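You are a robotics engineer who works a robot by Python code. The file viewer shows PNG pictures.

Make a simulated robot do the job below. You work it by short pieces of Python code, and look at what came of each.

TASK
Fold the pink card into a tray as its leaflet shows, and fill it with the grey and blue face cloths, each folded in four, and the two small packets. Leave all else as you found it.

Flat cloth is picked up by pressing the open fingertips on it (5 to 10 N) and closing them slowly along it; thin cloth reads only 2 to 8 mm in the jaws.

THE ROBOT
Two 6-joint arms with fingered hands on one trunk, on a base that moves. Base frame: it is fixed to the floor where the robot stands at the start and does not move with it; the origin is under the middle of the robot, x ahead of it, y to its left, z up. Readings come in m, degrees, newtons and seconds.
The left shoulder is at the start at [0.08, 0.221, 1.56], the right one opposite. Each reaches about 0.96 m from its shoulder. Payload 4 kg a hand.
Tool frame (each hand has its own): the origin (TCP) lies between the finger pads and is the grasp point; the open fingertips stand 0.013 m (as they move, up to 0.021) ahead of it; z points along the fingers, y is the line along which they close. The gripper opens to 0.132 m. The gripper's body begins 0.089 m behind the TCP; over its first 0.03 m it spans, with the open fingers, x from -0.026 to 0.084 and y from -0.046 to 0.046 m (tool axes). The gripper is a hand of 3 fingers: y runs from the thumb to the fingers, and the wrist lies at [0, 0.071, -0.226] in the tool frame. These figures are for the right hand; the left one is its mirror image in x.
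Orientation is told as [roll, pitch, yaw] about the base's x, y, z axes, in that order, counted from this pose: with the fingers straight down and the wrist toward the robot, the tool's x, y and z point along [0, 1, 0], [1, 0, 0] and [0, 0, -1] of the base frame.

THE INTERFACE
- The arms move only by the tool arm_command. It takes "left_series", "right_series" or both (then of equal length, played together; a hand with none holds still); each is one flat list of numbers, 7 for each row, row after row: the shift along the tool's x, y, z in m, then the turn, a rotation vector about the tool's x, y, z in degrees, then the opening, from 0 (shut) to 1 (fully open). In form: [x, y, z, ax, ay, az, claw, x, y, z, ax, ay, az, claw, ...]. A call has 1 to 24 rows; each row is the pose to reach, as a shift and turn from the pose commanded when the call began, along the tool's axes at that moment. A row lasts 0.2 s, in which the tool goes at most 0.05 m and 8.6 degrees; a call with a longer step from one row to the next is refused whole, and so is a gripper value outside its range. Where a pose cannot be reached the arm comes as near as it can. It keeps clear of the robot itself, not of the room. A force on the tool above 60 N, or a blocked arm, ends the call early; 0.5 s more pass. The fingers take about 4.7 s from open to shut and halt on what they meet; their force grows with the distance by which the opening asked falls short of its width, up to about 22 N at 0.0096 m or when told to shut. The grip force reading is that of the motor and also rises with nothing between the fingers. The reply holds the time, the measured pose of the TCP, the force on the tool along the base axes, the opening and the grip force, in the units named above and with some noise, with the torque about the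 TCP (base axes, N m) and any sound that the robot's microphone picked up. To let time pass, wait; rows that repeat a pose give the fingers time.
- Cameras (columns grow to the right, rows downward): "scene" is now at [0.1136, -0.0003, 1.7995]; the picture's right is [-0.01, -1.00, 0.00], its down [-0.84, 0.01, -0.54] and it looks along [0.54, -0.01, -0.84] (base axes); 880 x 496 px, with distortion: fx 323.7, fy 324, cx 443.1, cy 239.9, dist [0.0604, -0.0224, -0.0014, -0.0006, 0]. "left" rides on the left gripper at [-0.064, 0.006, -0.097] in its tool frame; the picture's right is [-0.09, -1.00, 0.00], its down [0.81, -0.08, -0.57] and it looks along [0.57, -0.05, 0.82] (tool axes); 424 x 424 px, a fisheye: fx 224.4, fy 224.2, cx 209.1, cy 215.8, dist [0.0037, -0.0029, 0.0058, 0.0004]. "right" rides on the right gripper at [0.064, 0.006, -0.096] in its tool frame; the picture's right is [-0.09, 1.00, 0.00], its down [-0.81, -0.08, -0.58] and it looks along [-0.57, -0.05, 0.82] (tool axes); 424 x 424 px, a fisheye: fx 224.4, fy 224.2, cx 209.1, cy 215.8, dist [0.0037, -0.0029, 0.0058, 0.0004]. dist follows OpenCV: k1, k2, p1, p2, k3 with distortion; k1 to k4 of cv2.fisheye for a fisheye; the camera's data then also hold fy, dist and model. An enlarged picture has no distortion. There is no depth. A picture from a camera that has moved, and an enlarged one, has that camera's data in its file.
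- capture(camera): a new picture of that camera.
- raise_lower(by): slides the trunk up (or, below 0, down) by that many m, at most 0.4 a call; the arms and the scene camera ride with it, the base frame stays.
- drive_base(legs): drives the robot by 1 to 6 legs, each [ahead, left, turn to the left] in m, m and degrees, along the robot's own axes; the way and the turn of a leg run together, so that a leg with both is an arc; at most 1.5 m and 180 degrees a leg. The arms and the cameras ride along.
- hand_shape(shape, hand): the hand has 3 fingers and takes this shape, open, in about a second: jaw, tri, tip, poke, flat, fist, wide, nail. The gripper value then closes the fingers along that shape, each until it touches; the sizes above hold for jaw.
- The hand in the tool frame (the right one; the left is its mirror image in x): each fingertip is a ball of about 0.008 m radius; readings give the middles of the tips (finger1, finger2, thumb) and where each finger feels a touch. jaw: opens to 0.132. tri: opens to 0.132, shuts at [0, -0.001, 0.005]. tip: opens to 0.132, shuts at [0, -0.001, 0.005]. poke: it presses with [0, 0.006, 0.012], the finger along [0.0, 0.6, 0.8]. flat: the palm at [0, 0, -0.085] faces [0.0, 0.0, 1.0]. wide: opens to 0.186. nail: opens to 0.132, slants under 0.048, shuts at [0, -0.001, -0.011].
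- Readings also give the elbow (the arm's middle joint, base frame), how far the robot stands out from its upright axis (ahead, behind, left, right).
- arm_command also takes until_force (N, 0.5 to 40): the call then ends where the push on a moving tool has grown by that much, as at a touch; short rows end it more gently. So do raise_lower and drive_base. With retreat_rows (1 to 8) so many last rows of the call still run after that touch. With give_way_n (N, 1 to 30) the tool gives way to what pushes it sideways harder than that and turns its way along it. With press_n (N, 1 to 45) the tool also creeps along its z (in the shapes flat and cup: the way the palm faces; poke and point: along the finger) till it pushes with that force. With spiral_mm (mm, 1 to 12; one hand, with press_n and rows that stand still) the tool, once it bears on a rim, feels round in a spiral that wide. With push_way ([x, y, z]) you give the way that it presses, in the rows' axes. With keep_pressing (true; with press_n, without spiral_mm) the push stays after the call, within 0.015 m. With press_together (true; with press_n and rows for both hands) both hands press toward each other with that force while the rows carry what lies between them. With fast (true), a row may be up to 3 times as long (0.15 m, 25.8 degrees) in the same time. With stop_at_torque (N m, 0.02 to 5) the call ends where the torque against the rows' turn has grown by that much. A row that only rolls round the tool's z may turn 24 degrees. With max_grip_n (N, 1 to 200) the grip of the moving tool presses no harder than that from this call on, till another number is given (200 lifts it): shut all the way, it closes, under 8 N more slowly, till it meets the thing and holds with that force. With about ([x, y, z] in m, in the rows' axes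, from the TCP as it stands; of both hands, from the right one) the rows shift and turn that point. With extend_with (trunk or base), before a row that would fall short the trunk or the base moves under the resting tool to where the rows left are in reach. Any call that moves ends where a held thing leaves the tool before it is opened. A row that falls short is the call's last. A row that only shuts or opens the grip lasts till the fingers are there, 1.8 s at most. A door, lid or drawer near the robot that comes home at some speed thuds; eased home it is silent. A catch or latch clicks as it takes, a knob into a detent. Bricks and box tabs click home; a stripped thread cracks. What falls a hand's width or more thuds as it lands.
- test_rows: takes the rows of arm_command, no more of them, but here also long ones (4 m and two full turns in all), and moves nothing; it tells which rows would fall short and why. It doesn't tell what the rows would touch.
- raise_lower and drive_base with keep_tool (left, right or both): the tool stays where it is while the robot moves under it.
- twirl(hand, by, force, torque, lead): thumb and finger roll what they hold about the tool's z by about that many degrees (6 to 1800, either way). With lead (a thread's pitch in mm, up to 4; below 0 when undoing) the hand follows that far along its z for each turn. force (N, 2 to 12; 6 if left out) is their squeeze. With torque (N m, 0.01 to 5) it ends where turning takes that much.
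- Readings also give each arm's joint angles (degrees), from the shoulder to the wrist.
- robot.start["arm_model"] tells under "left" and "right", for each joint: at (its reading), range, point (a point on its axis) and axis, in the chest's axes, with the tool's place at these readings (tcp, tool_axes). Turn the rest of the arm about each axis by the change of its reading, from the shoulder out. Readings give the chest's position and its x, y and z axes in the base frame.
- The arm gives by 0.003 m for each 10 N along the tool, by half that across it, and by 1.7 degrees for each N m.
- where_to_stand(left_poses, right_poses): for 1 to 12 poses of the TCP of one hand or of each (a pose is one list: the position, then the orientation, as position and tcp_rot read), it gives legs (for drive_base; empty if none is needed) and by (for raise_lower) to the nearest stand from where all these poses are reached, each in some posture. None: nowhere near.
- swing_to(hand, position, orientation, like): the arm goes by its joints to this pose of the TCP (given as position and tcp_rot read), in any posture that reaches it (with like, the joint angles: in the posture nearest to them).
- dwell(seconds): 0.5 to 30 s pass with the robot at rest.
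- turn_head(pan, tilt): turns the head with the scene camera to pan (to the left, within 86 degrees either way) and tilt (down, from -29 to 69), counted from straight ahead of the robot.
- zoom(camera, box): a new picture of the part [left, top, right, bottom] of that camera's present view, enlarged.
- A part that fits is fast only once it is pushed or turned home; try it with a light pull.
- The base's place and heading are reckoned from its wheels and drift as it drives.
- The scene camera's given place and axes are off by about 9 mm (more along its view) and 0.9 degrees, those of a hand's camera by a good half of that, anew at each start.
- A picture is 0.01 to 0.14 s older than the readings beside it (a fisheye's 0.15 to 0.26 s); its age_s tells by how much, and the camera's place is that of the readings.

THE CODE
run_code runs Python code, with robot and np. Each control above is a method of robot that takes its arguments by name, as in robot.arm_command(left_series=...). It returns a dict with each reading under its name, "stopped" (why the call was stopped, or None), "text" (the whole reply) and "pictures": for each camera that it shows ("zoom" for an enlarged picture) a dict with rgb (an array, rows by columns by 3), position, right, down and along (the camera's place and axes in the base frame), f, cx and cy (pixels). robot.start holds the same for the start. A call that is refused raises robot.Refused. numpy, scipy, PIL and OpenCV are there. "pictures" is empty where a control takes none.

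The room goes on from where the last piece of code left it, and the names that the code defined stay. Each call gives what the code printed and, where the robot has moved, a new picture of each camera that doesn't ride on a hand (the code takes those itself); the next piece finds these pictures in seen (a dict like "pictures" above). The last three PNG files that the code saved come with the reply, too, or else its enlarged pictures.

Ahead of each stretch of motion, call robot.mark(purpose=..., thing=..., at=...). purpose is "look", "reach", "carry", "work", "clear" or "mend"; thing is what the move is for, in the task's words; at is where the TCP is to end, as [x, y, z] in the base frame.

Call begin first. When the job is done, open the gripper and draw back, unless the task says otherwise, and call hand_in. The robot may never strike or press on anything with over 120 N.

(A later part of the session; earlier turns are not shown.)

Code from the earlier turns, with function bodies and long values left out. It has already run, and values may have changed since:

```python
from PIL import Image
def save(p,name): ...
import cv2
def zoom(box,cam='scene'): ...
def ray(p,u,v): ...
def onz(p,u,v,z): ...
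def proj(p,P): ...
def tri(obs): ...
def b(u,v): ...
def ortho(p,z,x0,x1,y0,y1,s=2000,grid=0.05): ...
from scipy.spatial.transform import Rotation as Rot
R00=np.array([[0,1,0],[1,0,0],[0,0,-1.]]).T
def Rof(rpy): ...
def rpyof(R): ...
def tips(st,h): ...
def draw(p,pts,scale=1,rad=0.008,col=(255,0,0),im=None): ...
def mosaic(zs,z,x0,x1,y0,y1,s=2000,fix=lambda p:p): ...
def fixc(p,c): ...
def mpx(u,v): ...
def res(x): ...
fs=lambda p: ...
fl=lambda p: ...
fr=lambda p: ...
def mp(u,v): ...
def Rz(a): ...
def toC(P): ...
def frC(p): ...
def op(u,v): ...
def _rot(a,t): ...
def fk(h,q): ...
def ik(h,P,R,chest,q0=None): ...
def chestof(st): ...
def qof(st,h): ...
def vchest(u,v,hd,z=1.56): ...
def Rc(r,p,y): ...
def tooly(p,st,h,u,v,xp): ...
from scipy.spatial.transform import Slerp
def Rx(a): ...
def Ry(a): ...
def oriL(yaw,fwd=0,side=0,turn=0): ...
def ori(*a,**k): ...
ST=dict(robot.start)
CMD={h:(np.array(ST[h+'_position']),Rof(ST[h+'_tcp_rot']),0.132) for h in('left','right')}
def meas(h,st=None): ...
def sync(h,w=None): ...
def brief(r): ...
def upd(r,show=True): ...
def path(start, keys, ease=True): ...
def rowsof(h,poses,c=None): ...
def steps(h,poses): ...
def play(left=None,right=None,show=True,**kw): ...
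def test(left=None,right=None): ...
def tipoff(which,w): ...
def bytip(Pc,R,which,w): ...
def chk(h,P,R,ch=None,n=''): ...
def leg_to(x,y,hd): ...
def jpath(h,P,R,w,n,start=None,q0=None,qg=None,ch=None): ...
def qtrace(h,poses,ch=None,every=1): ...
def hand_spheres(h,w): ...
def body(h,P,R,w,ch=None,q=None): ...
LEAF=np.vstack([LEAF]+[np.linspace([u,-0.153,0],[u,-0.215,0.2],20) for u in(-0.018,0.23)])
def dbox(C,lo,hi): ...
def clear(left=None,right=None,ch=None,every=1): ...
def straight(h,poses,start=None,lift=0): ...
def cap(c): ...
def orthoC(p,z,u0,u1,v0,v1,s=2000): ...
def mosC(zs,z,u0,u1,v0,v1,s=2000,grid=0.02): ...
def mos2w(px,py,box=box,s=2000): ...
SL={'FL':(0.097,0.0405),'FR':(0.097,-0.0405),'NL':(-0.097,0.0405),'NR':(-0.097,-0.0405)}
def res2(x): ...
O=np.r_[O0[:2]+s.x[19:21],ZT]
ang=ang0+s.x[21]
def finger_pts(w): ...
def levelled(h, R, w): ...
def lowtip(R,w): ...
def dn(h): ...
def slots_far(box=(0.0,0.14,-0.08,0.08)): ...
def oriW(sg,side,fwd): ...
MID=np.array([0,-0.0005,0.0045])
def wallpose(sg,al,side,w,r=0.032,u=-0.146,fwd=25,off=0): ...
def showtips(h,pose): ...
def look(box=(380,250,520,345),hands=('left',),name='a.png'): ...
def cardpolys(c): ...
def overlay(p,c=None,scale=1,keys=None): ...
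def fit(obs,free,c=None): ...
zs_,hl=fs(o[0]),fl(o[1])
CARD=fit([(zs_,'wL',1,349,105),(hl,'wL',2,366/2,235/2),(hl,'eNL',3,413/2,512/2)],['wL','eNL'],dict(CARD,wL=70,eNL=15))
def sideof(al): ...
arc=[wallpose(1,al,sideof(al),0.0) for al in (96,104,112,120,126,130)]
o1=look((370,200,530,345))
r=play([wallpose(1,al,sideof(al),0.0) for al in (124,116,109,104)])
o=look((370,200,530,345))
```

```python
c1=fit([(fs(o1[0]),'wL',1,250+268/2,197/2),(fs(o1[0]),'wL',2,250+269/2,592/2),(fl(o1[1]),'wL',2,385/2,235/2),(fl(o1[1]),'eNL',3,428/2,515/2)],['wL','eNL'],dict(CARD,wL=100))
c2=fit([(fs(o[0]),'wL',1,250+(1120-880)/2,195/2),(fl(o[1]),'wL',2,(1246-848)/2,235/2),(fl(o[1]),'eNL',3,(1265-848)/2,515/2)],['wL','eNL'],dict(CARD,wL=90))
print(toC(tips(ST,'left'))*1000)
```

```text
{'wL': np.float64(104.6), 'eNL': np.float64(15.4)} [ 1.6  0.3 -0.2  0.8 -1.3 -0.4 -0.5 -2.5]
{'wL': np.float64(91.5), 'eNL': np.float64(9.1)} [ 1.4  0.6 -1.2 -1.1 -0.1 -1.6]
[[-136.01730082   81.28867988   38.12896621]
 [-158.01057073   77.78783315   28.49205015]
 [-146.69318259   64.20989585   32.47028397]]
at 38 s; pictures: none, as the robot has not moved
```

```python
def holdpose(u,v,w=0.09,yaw=45,lean=22,dz=0):
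    R=levelled('left',Rz(ang)@Rz(yaw)@Rx(-lean)@R00,w)
    return frC([u,v,-lowtip(R,w)+0.002+dz]),R,w
P0,R0_,_=CMD['left']
def mv(pose,d,w=None): return pose[0]+Rz(ang)@np.array(d,float),pose[1],pose[2] if w is None else w
HP=holdpose(0.035,-0.008)
print([(toC(HP[0]+HP[1]@tipoff(k,0.09))*1000).round() for k in('thumb','f+','f-')])
Rm=Slerp([0,1],Rot.from_matrix([R0_,HP[1]]))(0.45).as_matrix()
pl=path(CMD['left'],[(*mv(CMD['left'],[0,0.004,0],0.022),4),(*mv(CMD['left'],[0.005,0.012,0.052],0.04),4),(frC([-0.06,0.07,0.095]),Rm,0.065,6),(frC([0.025,0.0,0.075]),HP[1],0.085,6),(*mv(HP,[0,0,0.003]),4)])
pre=wallpose(-1,0,60,0.036,r=0.082,u=-0.158);tgt=wallpose(-1,0,60,0.022)
Pr,Rr,_=CMD['right'];Rm=Slerp([0,1],Rot.from_matrix([Rr,pre[1]]))
pr=path(CMD['right'],[(*mv(CMD['right'],[-0.01,0,0.02],0.122),2),(frC([-0.13,-0.065,0.055]),Rm(0.2).as_matrix(),0.092,6),(frC([-0.175,-0.16,0.04]),Rm(0.65).as_matrix(),0.062,7),(*pre,5),(*tgt,4)])
clear(pl,pr);test(pl,pr)
for p in pr[8:]: showtips('right',p)
```

```text
[array([ -2., -47.,  10.]), array([66., 36., 10.]), array([82., 20., 19.])]
i | L leaf table spray ikerr q5 | R leaf table spray ikerr q5 | hands
[[   0  230   32  249    0  -57   44    8  216    0  -57   52]
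 [   1  230   32  248    0  -57   41   19  221    0  -59   47]
 [   2  230   32  247    0  -57   36   24  229    0  -60   46]
 [   3  230   32  245    0  -58   31   27  242    0  -61   49]
 [   4  231   35  243    0  -58   32   29  260    0  -62   56]
 [   5  235   48  241    0  -61   41   31  280    0  -63   39]
 [   6  240   65  238    0  -64   54   32  300    0  -64   29]
 [   7  242   76  234    0  -66   66   34  317    0  -65   31]
 [   8  241   78  227    0  -69   76   37  334    0  -68   43]
 [   9  236   79  215    0  -72   67   36  354    0  -72   62]
 [  10  228   80  201    0  -76   51   37  376    0  -77   86]
 [  11  220   82  186    0  -79   39   38  398    0  -83  112]
 [  12  210   82  173    0  -81   35   39  418    0  -89  137]
 [  13  201   83  161    0  -84   36   39  433    0  -94  156]
 [  14  189   82  142    0  -86   38   37  441    0  -97  164]
 [  15  172   79  126    0  -87   38   33  445    0  -99  168]
 [  16  155   76  115    0  -88   35   29  447    0 -102  171]
 [  17  139   72  108    0  -89   32   25  449    0 -104  173]
 [  18  128   67  105    0  -89   28   21  449    0 -106  175]
 [  19  122   61  104    0  -89   25   17  449    0 -108  172]
 [  20  116   50  104    0  -86   19   13  441    0 -107  163]
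 [  21  109   35  106    0  -83   14   10  429    0 -105  151]
 [  22  103   17  106    0  -79   16    8  413    0 -103  137]
 [  23  100    7  106    0  -76   21    6  403    0 -101  130]]
left [0.024 4.28 ]
right [0.024 4.509]
every row is in reach
left fingertips at the last pose, as now bent (base frame): [[0.752, 0.369, 0.864], [0.737, 0.386, 0.855], [0.732, 0.369, 0.859]]
right fingertips at the last pose, as now bent (base frame): [[0.54, 0.268, 0.776], [0.52, 0.281, 0.771], [0.545, 0.348, 0.902]]
[array([-138.,  -21.,   64.]), array([-127., -124.,   43.]), array([-148., -121.,   33.])]
[array([-148.,  -38.,   66.]), array([-137., -135.,   39.]), array([-159., -132.,   29.])]
[array([-157.,  -60.,   67.]), array([-146., -150.,   34.]), array([-168., -146.,   25.])]
[array([-164.,  -82.,   67.]), array([-153., -166.,   30.]), array([-175., -161.,   21.])]
[array([-170., -102.,   66.]), array([-158., -179.,   25.]), array([-180., -174.,   16.])]
[array([-173., -118.,   64.]), array([-161., -189.,   20.]), array([-183., -183.,   12.])]
[array([-173., -127.,   62.]), array([-162., -191.,   16.]), array([-184., -184.,    8.])]
[array([-172., -133.,   55.]), array([-160., -189.,    8.]), array([-182., -182.,    1.])]
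[array([-169., -138.,   44.]), array([-158., -186.,   -3.]), array([-179., -179.,  -10.])]
[array([-165., -142.,   33.]), array([-154., -183.,  -14.]), array([-176., -175.,  -20.])]
[array([-161., -145.,   24.]), array([-150., -180.,  -21.]), array([-171., -171.,  -27.])]
[array([-157., -147.,   21.]), array([-146., -176.,  -22.]), array([-168., -168.,  -27.])]
[array([-154., -140.,   20.]), array([-142., -168.,  -20.]), array([-164., -159.,  -25.])]
[array([-151., -127.,   18.]), array([-139., -153.,  -19.]), array([-161., -144.,  -24.])]
[array([-148., -111.,   16.]), array([-137., -135.,  -17.]), array([-158., -126.,  -22.])]
[array([-146., -101.,   16.]), array([-135., -124.,  -16.]), array([-157., -115.,  -21.])]
at 38 s; pictures: scene
```

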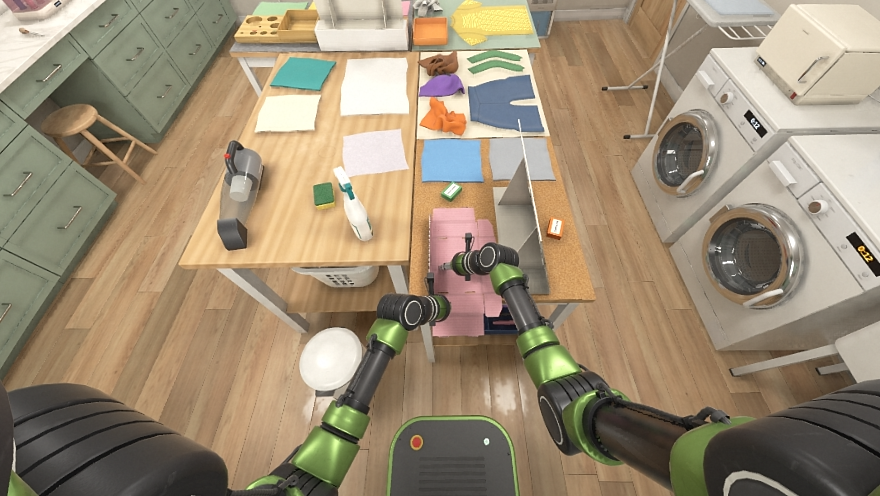

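```python
pre=wallpose(-1,0,60,0.036,r=0.078,u=-0.162,fwd=30);tgt=wallpose(-1,0,60,0.022,fwd=30)
Rm=Slerp([0,1],Rot.from_matrix([Rr,pre[1]]))
pr=path(CMD['right'],[(*mv(CMD['right'],[-0.01,0,0.02],0.122),2),(frC([-0.13,-0.065,0.055]),Rm(0.2).as_matrix(),0.092,6),(frC([-0.178,-0.158,0.04]),Rm(0.65).as_matrix(),0.062,7),(*pre,5),(*tgt,4)])
clear(pl,pr,every=2)
z=fs(zoom([440,105,620,315]));Image.fromarray(draw(z,[frC(p) for p in LEAF[[0,30,42*31,43*31-1,1333,1353]]],scale=2,rad=0.004)).save('a.png')
```

```text
i | L leaf table spray ikerr q5 | R leaf table spray ikerr q5 | hands
[[   0  230   32  249    0  -57   44    8  216    0  -57   52]
 [   2  230   32  247    0  -57   36   24  229    0  -60   46]
 [   4  231   35  243    0  -58   34   29  259    0  -62   55]
 [   6  240   65  238    0  -64   57   31  300    0  -63   29]
 [   8  241   78  227    0  -69   81   37  333    0  -66   43]
 [  10  228   80  201    0  -76   54   38  376    0  -75   86]
 [  12  210   82  173    0  -81   43   41  418    0  -87  138]
 [  14  189   82  142    0  -86   48   40  440    0  -95  164]
 [  16  155   76  115    0  -88   47   33  446    0  -99  171]
 [  18  128   67  105    0  -89   41   25  448    0 -104  175]
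 [  20  116   50  104    0  -86   33   17  440    0 -105  164]
 [  22  103   17  106    0  -79   27    9  413    0 -100  137]
 [  23  100    7  106    0  -76   29    6  403    0  -99  130]]
at 38 s; pictures: a.png
```

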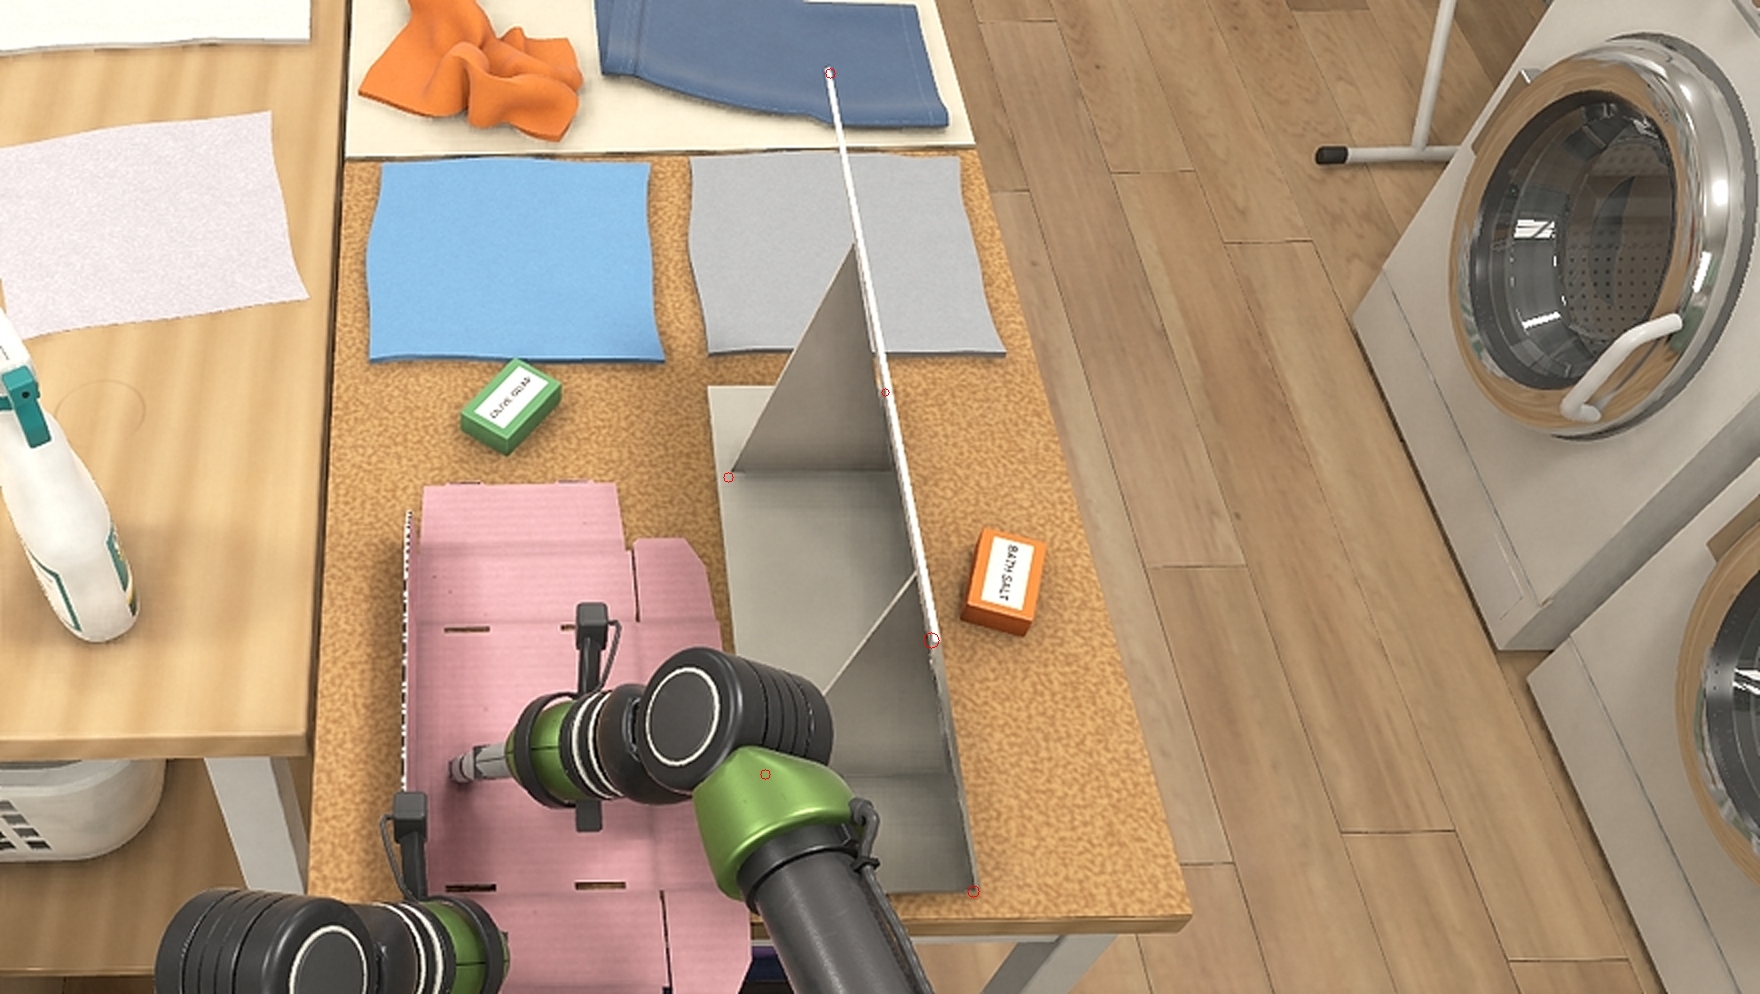

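```python
_hs=hand_spheres
def hand_spheres(h,w):
    sg=1 if h=='right' else -1
    return np.vstack([_hs(h,w),[[-sg*0.04,0.0,-0.125,0.018]]])
robot.mark(purpose='reach',thing='pink card, right long wall',at=[float(x) for x in tgt[0]])
r=play(pl,pr)
if not r['stopped']:
    r=play(left=[CMD['left']]*4,press_n=12,push_way=dn('left'),keep_pressing=True);sync('left')
o=look((380,195,550,345),hands=('right','left'))
```

```text
t=43.8 stopped=None
 left C[34.6 -6.9 19.4] w=0.0895 F[-0.4 -1.1  0.5] g=0.1 q=[-15.  36.  34.  43. -78.  40.]
 right C[-150.3 -114.7   -4. ] w=0.0215 F[-0.9  0.2 -0.1] g=0.1 q=[ 24.   3.  44.  98. -99.  33.]
  | left joints allow a turn about the tool's z of: [40.0, -100.0]
  | right joints allow a turn about the tool's z of: [110.0, -220.0]
t=45.0 stopped=None
 left C[35.6 -7.2 16.2] w=0.0885 F[-2.   0.7 11.8] g=0.0 q=[-15.  38.  30.  44. -77.  38.]
 right C[-150.5 -114.4   -3.7] w=0.0215 F[-0.9 -0.2 -0.2] g=0.1 q=[ 24.   3.  44.  98. -99.  33.]
  | left_mean force: [-1.38, 0.66, 8.66]
  | left_still pressing with: 12
  | left_touch: [-, [0.0166, 0.0552, 0.0134], [0.0049, -0.0599, 0.013]]
  | right_mean force: [-0.88, 0.22, -0.23]
  | left joints allow a turn about the tool's z of: [20.0, -100.0]
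at 45 s; pictures: scene, a.png, h.png
```

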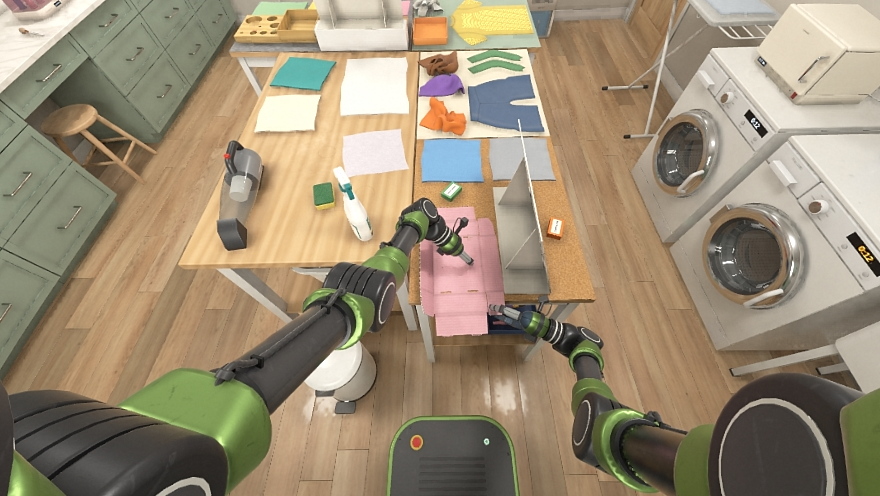

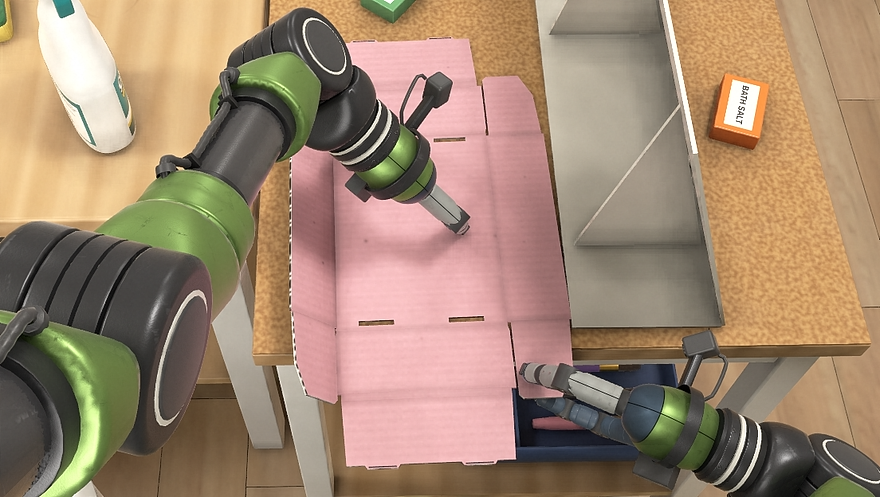

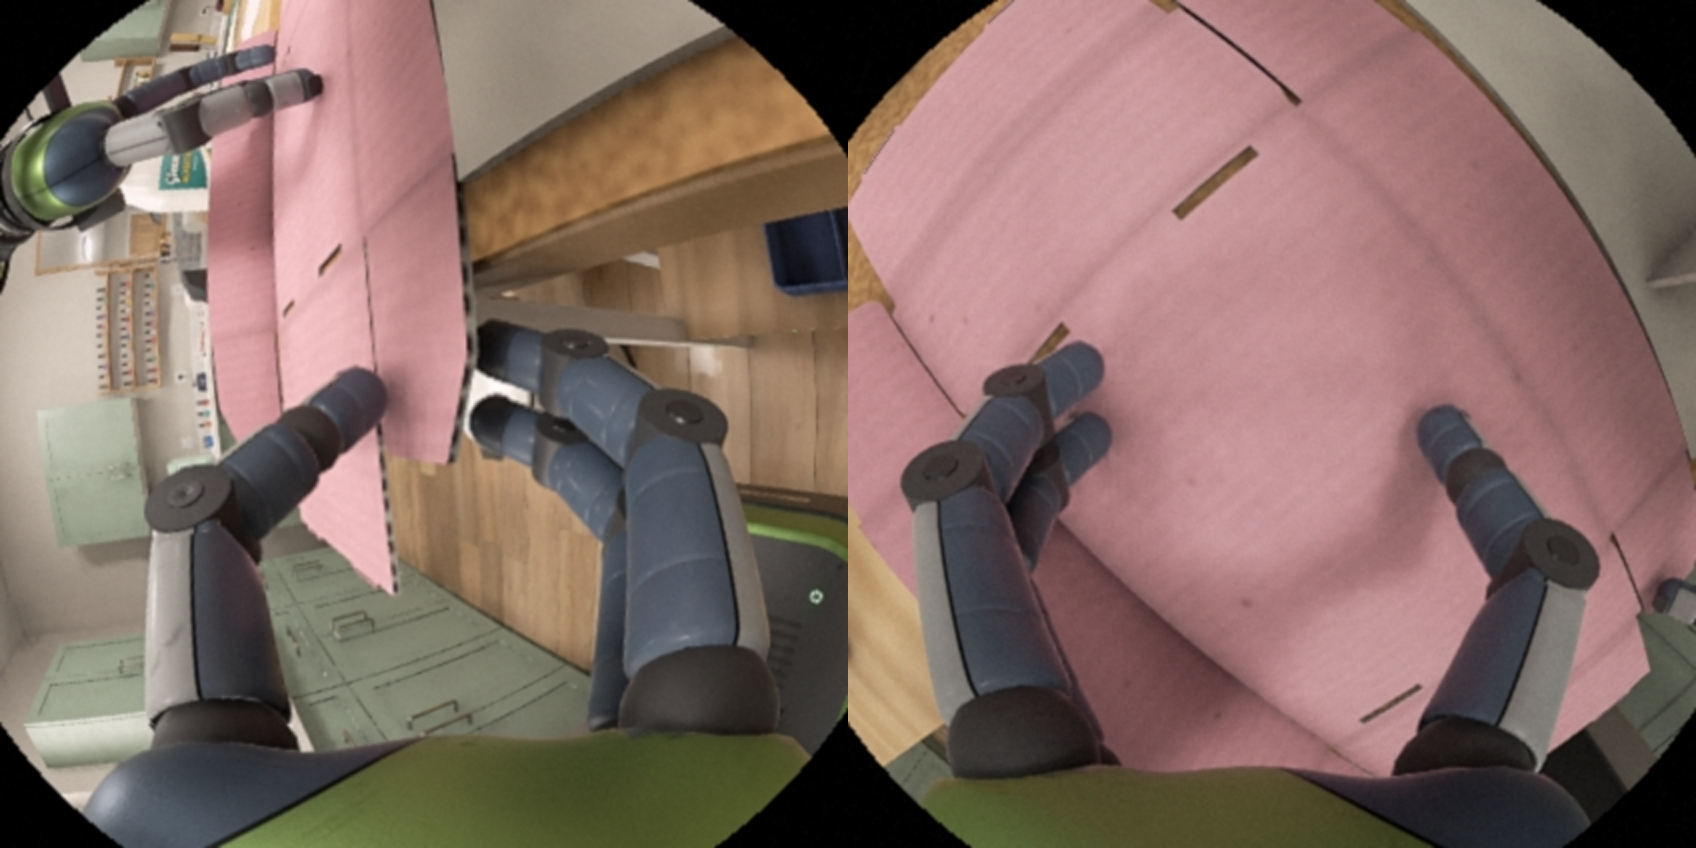

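```python
_cp=cardpolys
def cardpolys(c):
    P=_cp(c)
    P['slots']=O+(np.array([c['u'],c['v'],c.get('z',0)])+np.array([[*SL[k],0] for k in('FL','FR','NR','NL')])@Rz(c['yaw']).T)@Rz(ang).T
    return P
zs_,hr,hl=fs(o[0]),fr(o[1]),fl(o[2])
CARD=fit([(zs_,'slots',1,449,139.5),(zs_,'slots',2,466.5,319),(zs_,'slots',3,376,322.5),(hl,'slots',1,(1215-848)/2,183/2),(hl,'slots',2,(1391-848)/2,704/2),(hr,'slots',2,330/2,260/2),(zs_,'wL',2,291,313),(zs_,'eNL',3,307,396),(zs_,'iN',1,346,465),(zs_,'iN',2,514,460)],['u','v','yaw','wL','eNL'],dict(CARD,wL=50))
Image.fromarray(np.hstack([overlay(zs_)[:,200:700],cv2.resize(overlay(hr,scale=2),(497,497)),cv2.resize(overlay(hl,scale=2),(497,497))])).save('a.png')
```

```text
{'u': np.float64(4.3), 'v': np.float64(5.9), 'yaw': np.float64(1.6), 'wL': np.float64(64.9), 'eNL': np.float64(4.3)} [-11.5   0.4 -12.4   0.5 -11.9   0.6 -10.5   6.4  56.4 -43.5  -2.9   3.6  -1.1  -6.7  -1.3  -4.6 -12.6  -0.7 -11.1  -2.4]
at 45 s; pictures: a.png
```

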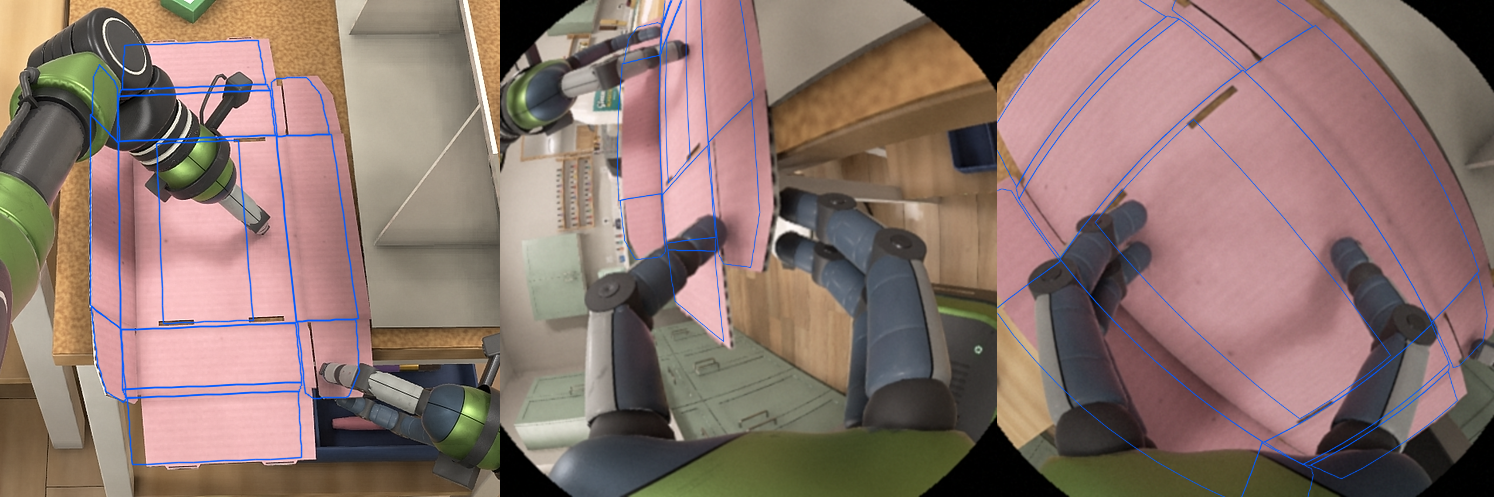

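```python
CARD=fit([(zs_,'slots',1,449,139.5),(zs_,'slots',2,466.5,319),(zs_,'slots',3,376,322.5),(hl,'slots',1,(1215-848)/2,183/2),(hl,'slots',3,(1391-848)/2,704/2),(hr,'slots',2,330/2,260/2),(zs_,'wL',2,291,313),(zs_,'eNL',3,307,396),(zs_,'iN',1,346,465),(zs_,'iN',2,514,460)],['u','v','yaw','wL','eNL'],dict(CARD,wL=50))
Image.fromarray(np.hstack([overlay(zs_)[:,200:700],cv2.resize(overlay(hr,scale=2),(497,497)),cv2.resize(overlay(hl,scale=2),(497,497))])).save('a.png')
```

```text
{'u': np.float64(3.0), 'v': np.float64(-5.9), 'yaw': np.float64(1.7), 'wL': np.float64(50.1), 'eNL': np.float64(1.9)} [ 0.2  1.1 -0.2  1.4  0.2  1.6 -0.4 -0.4 -1.6 -0.8  0.7  1.  -0.7 -1.8 -0.2 -0.5  0.1  0.6  1.7 -1.4]
at 45 s; pictures: a.png
```

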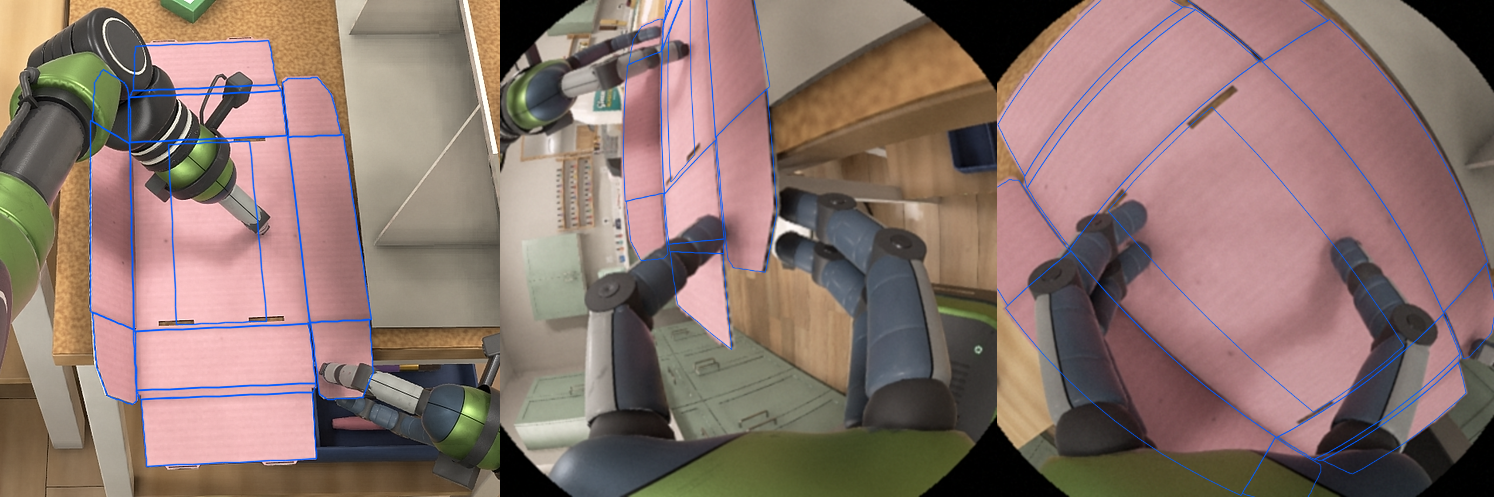

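```python
def RK(): return Rz(ang+CARD['yaw'])
def frK(p): return frC([CARD['u'],CARD['v'],0])+RK()@np.array(p,float)
def toK(P): return (np.array(P)-frC([CARD['u'],CARD['v'],0]))@RK()
def oriW(sg,side,fwd): return RK()@Rx(-sg*side)@Ry(-fwd)@Rz(sg*90)@R00
def wallpose(sg,al,side,w,r=0.032,u=-0.149,fwd=30,off=0,by=None):
    R=oriW(sg,side,fwd);a=np.radians(al)
    c=np.array([u,sg*(0.079+r*np.cos(a)+off*np.sin(a)),-0.0015+r*np.sin(a)-off*np.cos(a)])
    return frK(c)-R@(MID if by is None else tipoff(by,w)),R,w
HP=holdpose(0.035,0.016,yaw=30)
pl=path(CMD['left'],[(*mv(CMD['left'],[0,0.004,0.007]),1),(*mv(HP,[0,0,0.003]),4)])
g0=wallpose(-1,0,60,0.022)
pr=path(CMD['right'],[(*g0,5)])
def sideof(al): return np.interp(al,[0,45,90],[60,31.7,0])
arc=[wallpose(-1,al,sideof(al),0.0) for al in (3,9,17,25,33,41,49,57,65,73,81,87,90)]
def push(sg,al,side,w,u,r=0.04,fwd=25): return wallpose(sg,al,side,w,r=r,u=u,fwd=fwd,off=0.0095,by='fingers')
tr=path(arc[-1],[(*push(-1,78,3,0.018,-0.149,r=0.035,fwd=30),3),(*push(-1,76,10,0.03,-0.078),6)])
ov=[push(-1,al,np.interp(al,[76,150],[10,25]),0.03,-0.078) for al in (82,90,100,110,120,130,139,146,150)]
clear(pl,pr,every=4)
clear([pl[-1]],arc[::3]+tr+ov)
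for p in arc[-1:]+tr+ov: showtips('right',p)
showtips('left',HP)
```

```text
i | L leaf table spray ikerr q5 | R leaf table spray ikerr q5 | hands
[[   0  104   10  101    0  -78   28    6  405    0  -99  132]
 [   4  134    7   76    7  -80   18    3  411    0 -102  146]]
i | L leaf table spray ikerr q5 | R leaf table spray ikerr q5 | hands
[[   0  134    7   76    7  -80   18    3  416    0 -100  151]
 [   1  134    7   76    7  -80   24    9  412    0  -90  146]
 [   2  134    7   76    7  -80   41   21  399    0  -79  140]
 [   3  134    7   76    7  -80   75   30  383    0  -66  131]
 [   4  134    7   76    7  -80  102   32  369    0  -60  125]
 [   5  134    7   76    7  -80  102   32  369    0  -60  125]
 [   6  134    7   76    7  -80  101   33  369    0  -60  124]
 [   7  134    7   76    7  -80  100   33  369    0  -61  124]
 [   8  134    7   76    7  -80   95   33  367    0  -62  121]
 [   9  134    7   76    7  -80   83   29  362    0  -64  113]
 [  10  134    7   76    7  -80   67   24  353    0  -65  101]
 [  11  134    7   76    7  -80   46   23  343    0  -67   86]
 [  12  134    7   76    7  -80   23   24  332    0  -68   68]
 [  13  134    7   76    7  -80    9   25  325    0  -69   58]
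 [  14  134    7   76    7  -80    9   27  323    0  -69   57]
 [  15  134    7   76    7  -80    9   29  319    0  -69   54]
 [  16  134    7   76    7  -80    9   30  314    0  -69   50]
 [  17  134    7   76    7  -80    9   29  309    0  -69   46]
 [  18  134    7   76    7  -80   10   28  304    0  -68   43]
 [  19  134    7   76    7  -80   10   26  299    0  -68   40]
 [  20  134    7   76    7  -80   10   22  296    0  -68   38]
 [  21  134    7   76    7  -80   11   19  293    0  -68   37]
 [  22  134    7   76    7  -80   11   17  292    0  -68   37]]
[array([-144.,  -81.,   31.]), array([-133.,  -97.,   36.]), array([-153.,  -98.,   24.])]
[array([-144.,  -79.,   31.]), array([-133.,  -99.,   36.]), array([-154.,  -99.,   24.])]
[array([-144.,  -75.,   32.]), array([-133., -102.,   36.]), array([-154., -102.,   24.])]
[array([-145.,  -71.,   33.]), array([-133., -105.,   37.]), array([-154., -105.,   25.])]
[array([-142.,  -70.,   35.]), array([-130., -107.,   37.]), array([-151., -106.,   25.])]
[array([-135.,  -68.,   36.]), array([-122., -107.,   37.]), array([-144., -107.,   26.])]
[array([-122.,  -66.,   38.]), array([-110., -107.,   38.]), array([-131., -107.,   27.])]
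[array([-105.,  -64.,   40.]), array([ -93., -107.,   39.]), array([-114., -106.,   28.])]
[array([-86., -61.,  43.]), array([ -73., -107.,   39.]), array([ -95., -106.,   29.])]
[array([-74., -60.,  44.]), array([ -61., -107.,   40.]), array([ -83., -105.,   30.])]
[array([-74., -56.,  47.]), array([ -61., -103.,   42.]), array([ -83., -101.,   32.])]
[array([-74., -51.,  50.]), array([-61., -97.,  43.]), array([-83., -96.,  34.])]
[array([-74., -44.,  52.]), array([-62., -91.,  44.]), array([-83., -89.,  35.])]
[array([-74., -38.,  54.]), array([-62., -84.,  44.]), array([-84., -81.,  34.])]
[array([-75., -31.,  54.]), array([-62., -77.,  43.]), array([-84., -74.,  33.])]
[array([-75., -25.,  53.]), array([-62., -70.,  40.]), array([-84., -67.,  31.])]
[array([-75., -20.,  51.]), array([-62., -65.,  37.]), array([-84., -62.,  27.])]
[array([-75., -17.,  49.]), array([-63., -61.,  33.]), array([-84., -58.,  24.])]
[array([-75., -15.,  47.]), array([-63., -59.,  31.]), array([-84., -55.,  22.])]
[array([-11., -12.,  10.]), array([77., 51., 10.]), array([87., 31., 19.])]
at 45 s; pictures: none, as the robot has not moved
```

```python
HP=holdpose(0.028,0.018,yaw=42,lean=24)
pl=path(CMD['left'],[(*mv(CMD['left'],[0,0.004,0.007]),1),(*mv(HP,[0,0,0.002]),4)])
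g0=wallpose(-1,0,60,0.022,u=-0.151,fwd=32)
pr=path(CMD['right'],[(*g0,5)])
arc=[wallpose(-1,al,sideof(al),0.0,u=-0.151,fwd=32) for al in (3,9,17,25,33,41,49,57,65,73,81,87,90)]
tr=path(arc[-1],[(*push(-1,78,2,0.018,-0.151,r=0.035,fwd=33),3),(*push(-1,78,5,0.03,-0.082,r=0.041,fwd=36),6)])
ov=[push(-1,al,np.interp(al,[76,150],[5,22]),0.03,-0.082,r=0.041,fwd=36) for al in (84,92,101,110,120,130,139,146,150)]
clear(pl,pr,every=4);clear([pl[-1]],arc[:1]+tr[-2:]+ov[::4]);showtips('left',HP);showtips('right',g0);showtips('right',ov[-1])
t=robot.test_rows(left_series=rowsof('left',pl),right_series=rowsof('right',pr))['text'];print(t)
if t.startswith('every'):
    robot.mark(purpose='reach',thing='pink card, right long wall',at=[float(x) for x in g0[0]])
    r=play(pl,pr)
    r=play(left=[CMD['left']]*4,press_n=13,push_way=dn('left'),keep_pressing=True);sync('left')
    robot.mark(purpose='work',thing='pink card, right long wall',at=[float(x) for x in ov[-1][0]])
    r=play(right=[(g0[0],g0[1],0.0)],max_grip_n=18)
    print(r['right_fingertips'])
    if r['right_gripper_width']<0.006 and 'right_touch' in r:
        r=play(right=arc)
o=look((380,195,550,345),hands=('right','left'))
```

```text
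i | L leaf table spray ikerr q5 | R leaf table spray ikerr q5 | hands
[[   0  104   10  101    0  -78   28    6  405    0  -99  133]
 [   4  127    6   79    0  -82   24    5  413    0 -101  141]]
i | L leaf table spray ikerr q5 | R leaf table spray ikerr q5 | hands
[[  0 127   6  79   0 -82  24   5 417   0 -99 145]
 [  1 127   6  79   0 -82  65  24 333   0 -57  64]
 [  2 127   6  79   0 -82  55  25 326   0 -57  54]
 [  3 127   6  79   0 -82  55  26 323   0 -57  52]
 [  4 127   6  79   0 -82  56  27 305   0 -56  39]
 [  5 127   6  79   0 -82  57  16 293   0 -56  35]]
[array([-11., -19.,  10.]), array([62., 60., 10.]), array([76., 44., 20.])]
[array([-145., -112.,   16.]), array([-134., -136.,  -15.]), array([-154., -125.,  -22.])]
[array([-79., -13.,  46.]), array([-68., -59.,  34.]), array([-87., -54.,  21.])]
every row is in reach
left fingertips at the last pose, as now bent (base frame): [[0.788, 0.416, 0.86], [0.776, 0.435, 0.85], [0.69, 0.372, 0.85]]
right fingertips at the last pose, as now bent (base frame): [[0.544, 0.283, 0.824], [0.526, 0.298, 0.818], [0.538, 0.309, 0.855]]
t=46.8 stopped=None
 left C[28.2 17.3 16.9] w=0.0900 F[ 0.7 -2.7  6.2] g=0.0 q=[-12.  32.  39.  42. -82.  35.]
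 right C[-148.5 -125.6   -3.9] w=0.0215 F[-0.7  0.1 -0.9] g=0.1 q=[  26.    4.   42.   97. -101.   32.]
  | left_touch: [-, -, [0.0045, -0.0618, 0.0131]]
  | left joints allow a turn about the tool's z of: [220.0, -110.0]
  | right joints allow a turn about the tool's z of: [110.0, -220.0]
t=47.8 stopped=None
 left C[28.3 17.5 16.5] w=0.0902 F[ 0.2 -1.7 13.6] g=0.1 q=[-12.  33.  38.  43. -82.  34.]
 right C[-148.9 -125.3   -3.8] w=0.0215 F[-0.7  0.4 -1.1] g=0.1 q=[  26.    5.   42.   97. -101.   32.]
  | left_mean force: [-0.3, -1.88, 11.19]
  | left_still pressing with: 13
  | left_touch: [-, [0.0161, 0.0555, 0.014], [0.005, -0.061, 0.0128]]
  | right_mean force: [-0.66, 0.24, -0.86]
  | left joints allow a turn about the tool's z of: [220.0, -110.0]
t=49.6 stopped=None
 left C[28.1 17.4 16.6] w=0.0902 F[-0.5 -2.1 13.6] g=0.1 q=[-12.  33.  38.  43. -82.  34.]
 right C[-148.7 -124.6   -3. ] w=0.0043 F[0.4 1.8 1.6] g=17.9 q=[  26.    5.   42.   98. -101.   32.]
  | left_mean force: [-0.9, -1.85, 13.26]
  | left_still pressing with: 13
  | left_touch: [-, [0.0159, 0.0564, 0.0142], [0.0044, -0.0604, 0.0134]]
  | right_mean force: [-0.38, 0.62, -0.06]
  | right_touch: [[0.0129, 0.0019, 0.0023], [-0.0103, -0.003, 0.0002], [-0.0018, -0.0064, 0.0057]]
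  | right joints allow a turn about the tool's z of: [110.0, -220.0]
[[0.0123, 0.0065, 0.0057], [-0.0121, 0.0023, 0.0028], [-0.0001, -0.0119, 0.0032]]
t=52.8 stopped=None
 left C[27.7 18.5 16.5] w=0.0882 F[ 0.2  1.7 12.1] g=0.0 q=[-12.  34.  37.  43. -82.  34.]
 right C[-149.7  -91.2   34.5] w=0.0030 F[-0.4 -5.6  5. ] g=17.8 q=[ -8. -18. 102.  44. -57.  69.]
  | left_still pressing with: 13
  | left_touch: [-, [0.0164, 0.0556, 0.0142], [0.0054, -0.0578, 0.0129]]
  | right_touch: [[0.013, 0.0044, 0.0044], [-0.0103, -0.0042, 0.0009], [-0.0019, -0.0054, 0.0052]]
  | right joints allow a turn about the tool's z of: [50.0, -280.0]
at 53 s; pictures: scene, a.png, h.png
```

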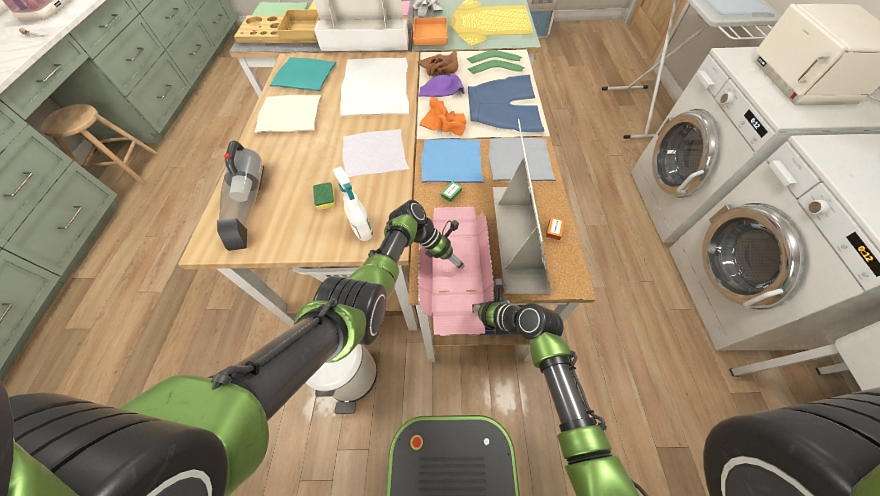

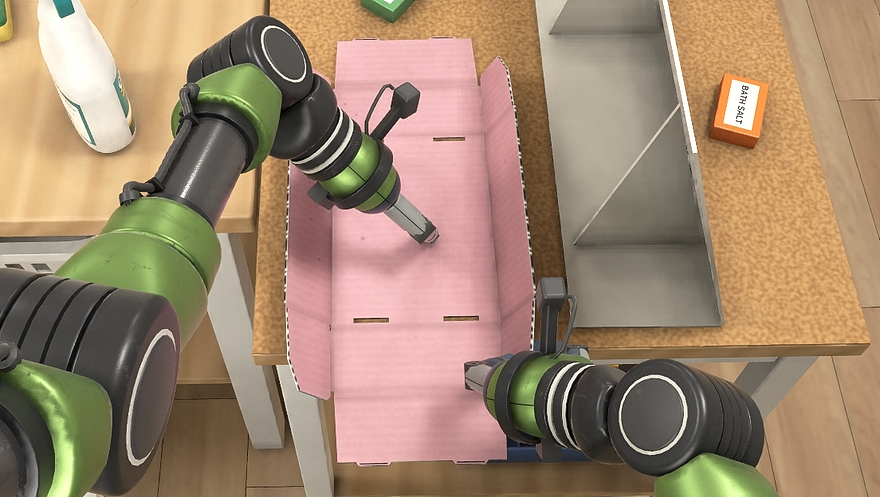

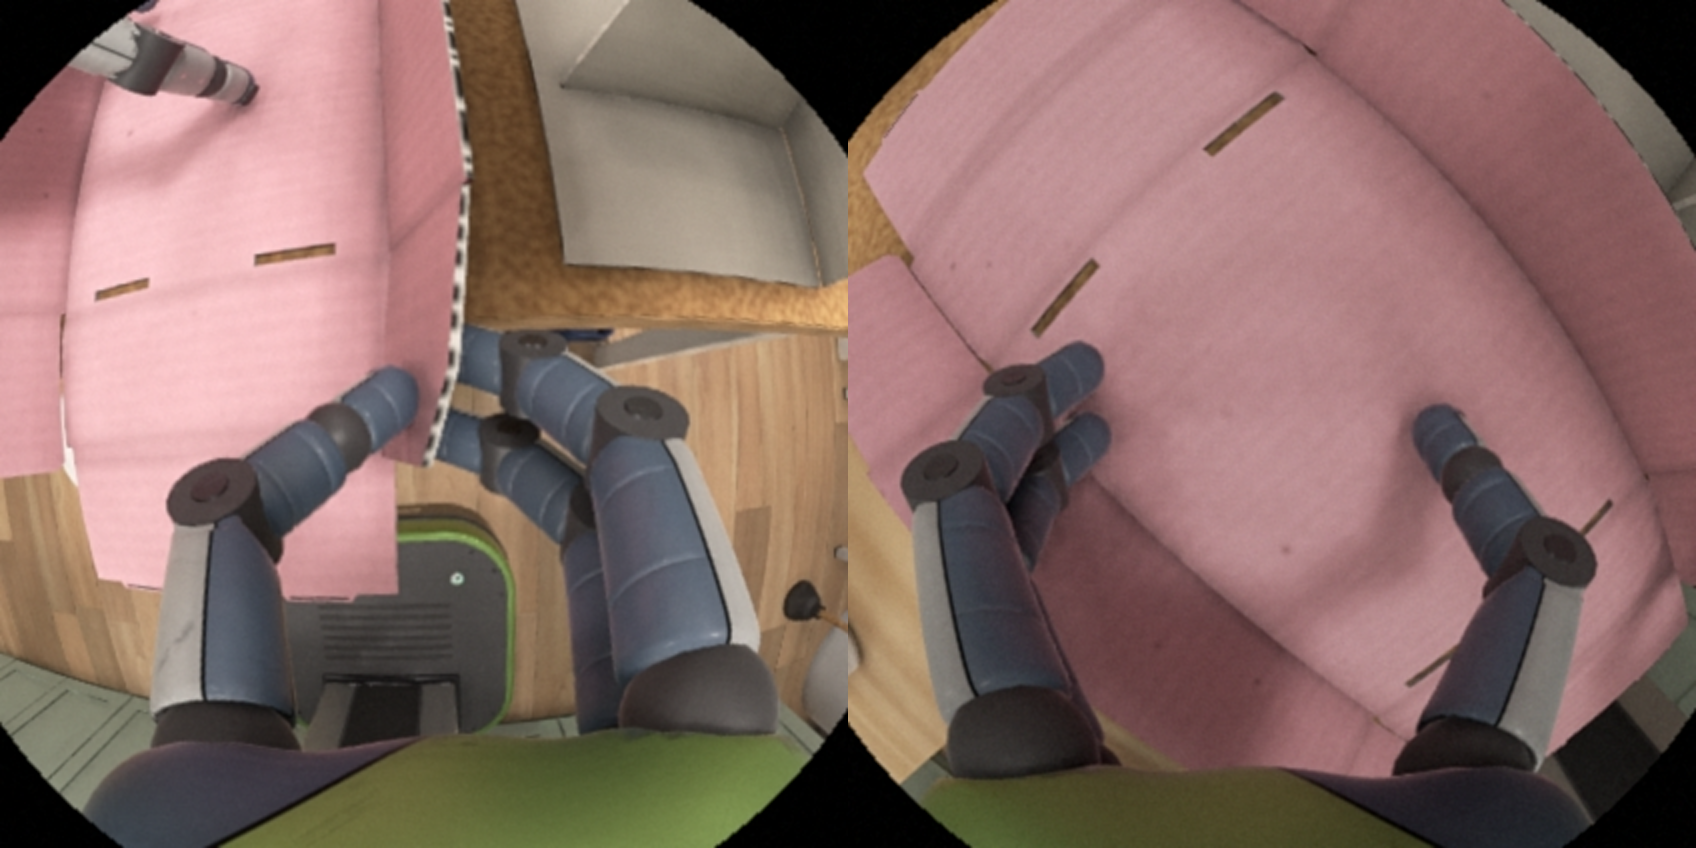

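```python
zs_,hr,hl=fs(o[0]),fr(o[1]),fl(o[2])
CARD=fit([(zs_,'slots',1,449,139),(zs_,'slots',2,461,318.5),(zs_,'slots',3,371,320.5),(hl,'slots',1,(1244-848)/2,124/2),(hl,'slots',0,(1064-848)/2,298/2),(hr,'slots',2,295/2,253/2),(hr,'slots',3,122/2,289/2),(zs_,'wL',2,286,310),(hr,'wR',2,465/2,182/2),(hr,'eNR',3,430/2,462/2)],['u','v','yaw','wL','wR','eNR'],dict(CARD,wR=60))
tr=path(CMD['right'],[(*push(-1,72,2,0.018,-0.151,r=0.036,fwd=33),3),(*push(-1,70,5,0.03,-0.07,r=0.042,fwd=36),7)])
ov=[push(-1,al,np.interp(al,[70,150],[5,22]),0.03,-0.07,r=0.042,fwd=36) for al in (76,84,92,101,110,120,130,139,146,150)]
clear(None,tr[-3:]+ov[::3])
for p in tr+ov[-1:]: showtips('right',p)
```

```text
{'u': np.float64(4.5), 'v': np.float64(-3.3), 'yaw': np.float64(0.6), 'wL': np.float64(49.7), 'wR': np.float64(69.1), 'eNR': np.float64(6.6)} [-0.8  0.8  0.1  0.8  0.1  1.  -0.9 -0.3 -0.2 -0.2  1.3  0.9  1.4  0.9 -1.1 -2.8  0.2 -1.  -0.   0.5]
i | L leaf table spray ikerr q5 | R leaf table spray ikerr q5 | hands
[[  0 126   5  78   0 -81  74  21 337   0 -55  71]
 [  1 126   5  78   0 -81  56  22 327   0 -56  54]
 [  2 126   5  78   0 -81  45  23 321   0 -56  44]
 [  3 126   5  78   0 -81  45  25 318   0 -56  42]
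 [  4 126   5  78   0 -81  46  30 304   0 -56  32]
 [  5 126   5  78   0 -81  48  25 289   0 -54  23]
 [  6 126   5  78   0 -81  50  16 282   0 -54  22]]
[array([-146.,  -78.,   31.]), array([-135.,  -98.,   36.]), array([-155.,  -99.,   24.])]
[array([-146.,  -74.,   31.]), array([-135., -101.,   36.]), array([-156., -101.,   23.])]
[array([-146.,  -70.,   32.]), array([-135., -104.,   36.]), array([-156., -103.,   23.])]
[array([-145.,  -68.,   32.]), array([-134., -105.,   37.]), array([-154., -104.,   23.])]
[array([-138.,  -67.,   33.]), array([-127., -105.,   37.]), array([-147., -105.,   24.])]
[array([-128.,  -65.,   34.]), array([-117., -106.,   38.]), array([-137., -105.,   24.])]
[array([-114.,  -63.,   35.]), array([-103., -106.,   39.]), array([-123., -105.,   25.])]
[array([-97., -62.,  37.]), array([ -86., -106.,   40.]), array([-105., -105.,   26.])]
[array([-77., -60.,  39.]), array([ -66., -107.,   41.]), array([ -86., -106.,   27.])]
[array([-65., -60.,  40.]), array([ -55., -107.,   42.]), array([ -74., -106.,   28.])]
[array([-66.,  -8.,  46.]), array([-55., -54.,  34.]), array([-75., -49.,  21.])]
at 53 s; pictures: none, as the robot has not moved
```

```python
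r=play(right=tr)
o1=look((380,195,550,345),hands=('right',))
if not r['stopped'] and np.linalg.norm(r['right_wrist_force'])<12:
    r=play(right=ov)
o=look((380,195,550,345),hands=('right','left'))
Image.fromarray(np.hstack([o1[0]['rgb'][:,200:680],cv2.resize(o1[1]['rgb'],(497,497)),o[0]['rgb'][:,200:680]])).save('a.png')
```

```text
t=56.4 stopped=None
 left C[30.  19.  16.6] w=0.0885 F[ 3.8  1.6 13.6] g=0.1 q=[-12.  34.  37.  43. -82.  34.]
 right C[-72.1 -85.   36.2] w=0.0320 F[-5.3 -1.8  0.3] g=4.6 q=[ -6.  -8.  91.  52. -55.  64.]
  | left_still pressing with: 13
  | left_touch: [-, -, [0.0052, -0.0585, 0.0121]]
  | right_touch: [[0.0155, 0.0247, 0.0119], -, [-0.0084, -0.0293, -0.019]]
  | right joints allow a turn about the tool's z of: [60.0, -280.0]
t=59.3 stopped=None
 left C[29.5 19.3 16.4] w=0.0897 F[ 1.7  1.4 12.7] g=0.0 q=[-12.  33.  38.  43. -82.  34.]
 right C[-70.2 -32.   35.8] w=0.0283 F[-0.1 -0.2  0.9] g=0.0 q=[ -6.  -6.  84.  74. -54.  54.]
  | left_still pressing with: 13
  | left_touch: [-, [0.0169, 0.0556, 0.0135], [0.0055, -0.0615, 0.0123]]
  | right_touch: [[0.019, 0.0331, -0.0042], -, -]
  | right joints allow a turn about the tool's z of: [60.0, -280.0]
at 59 s; pictures: scene, h.png, a.png
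```

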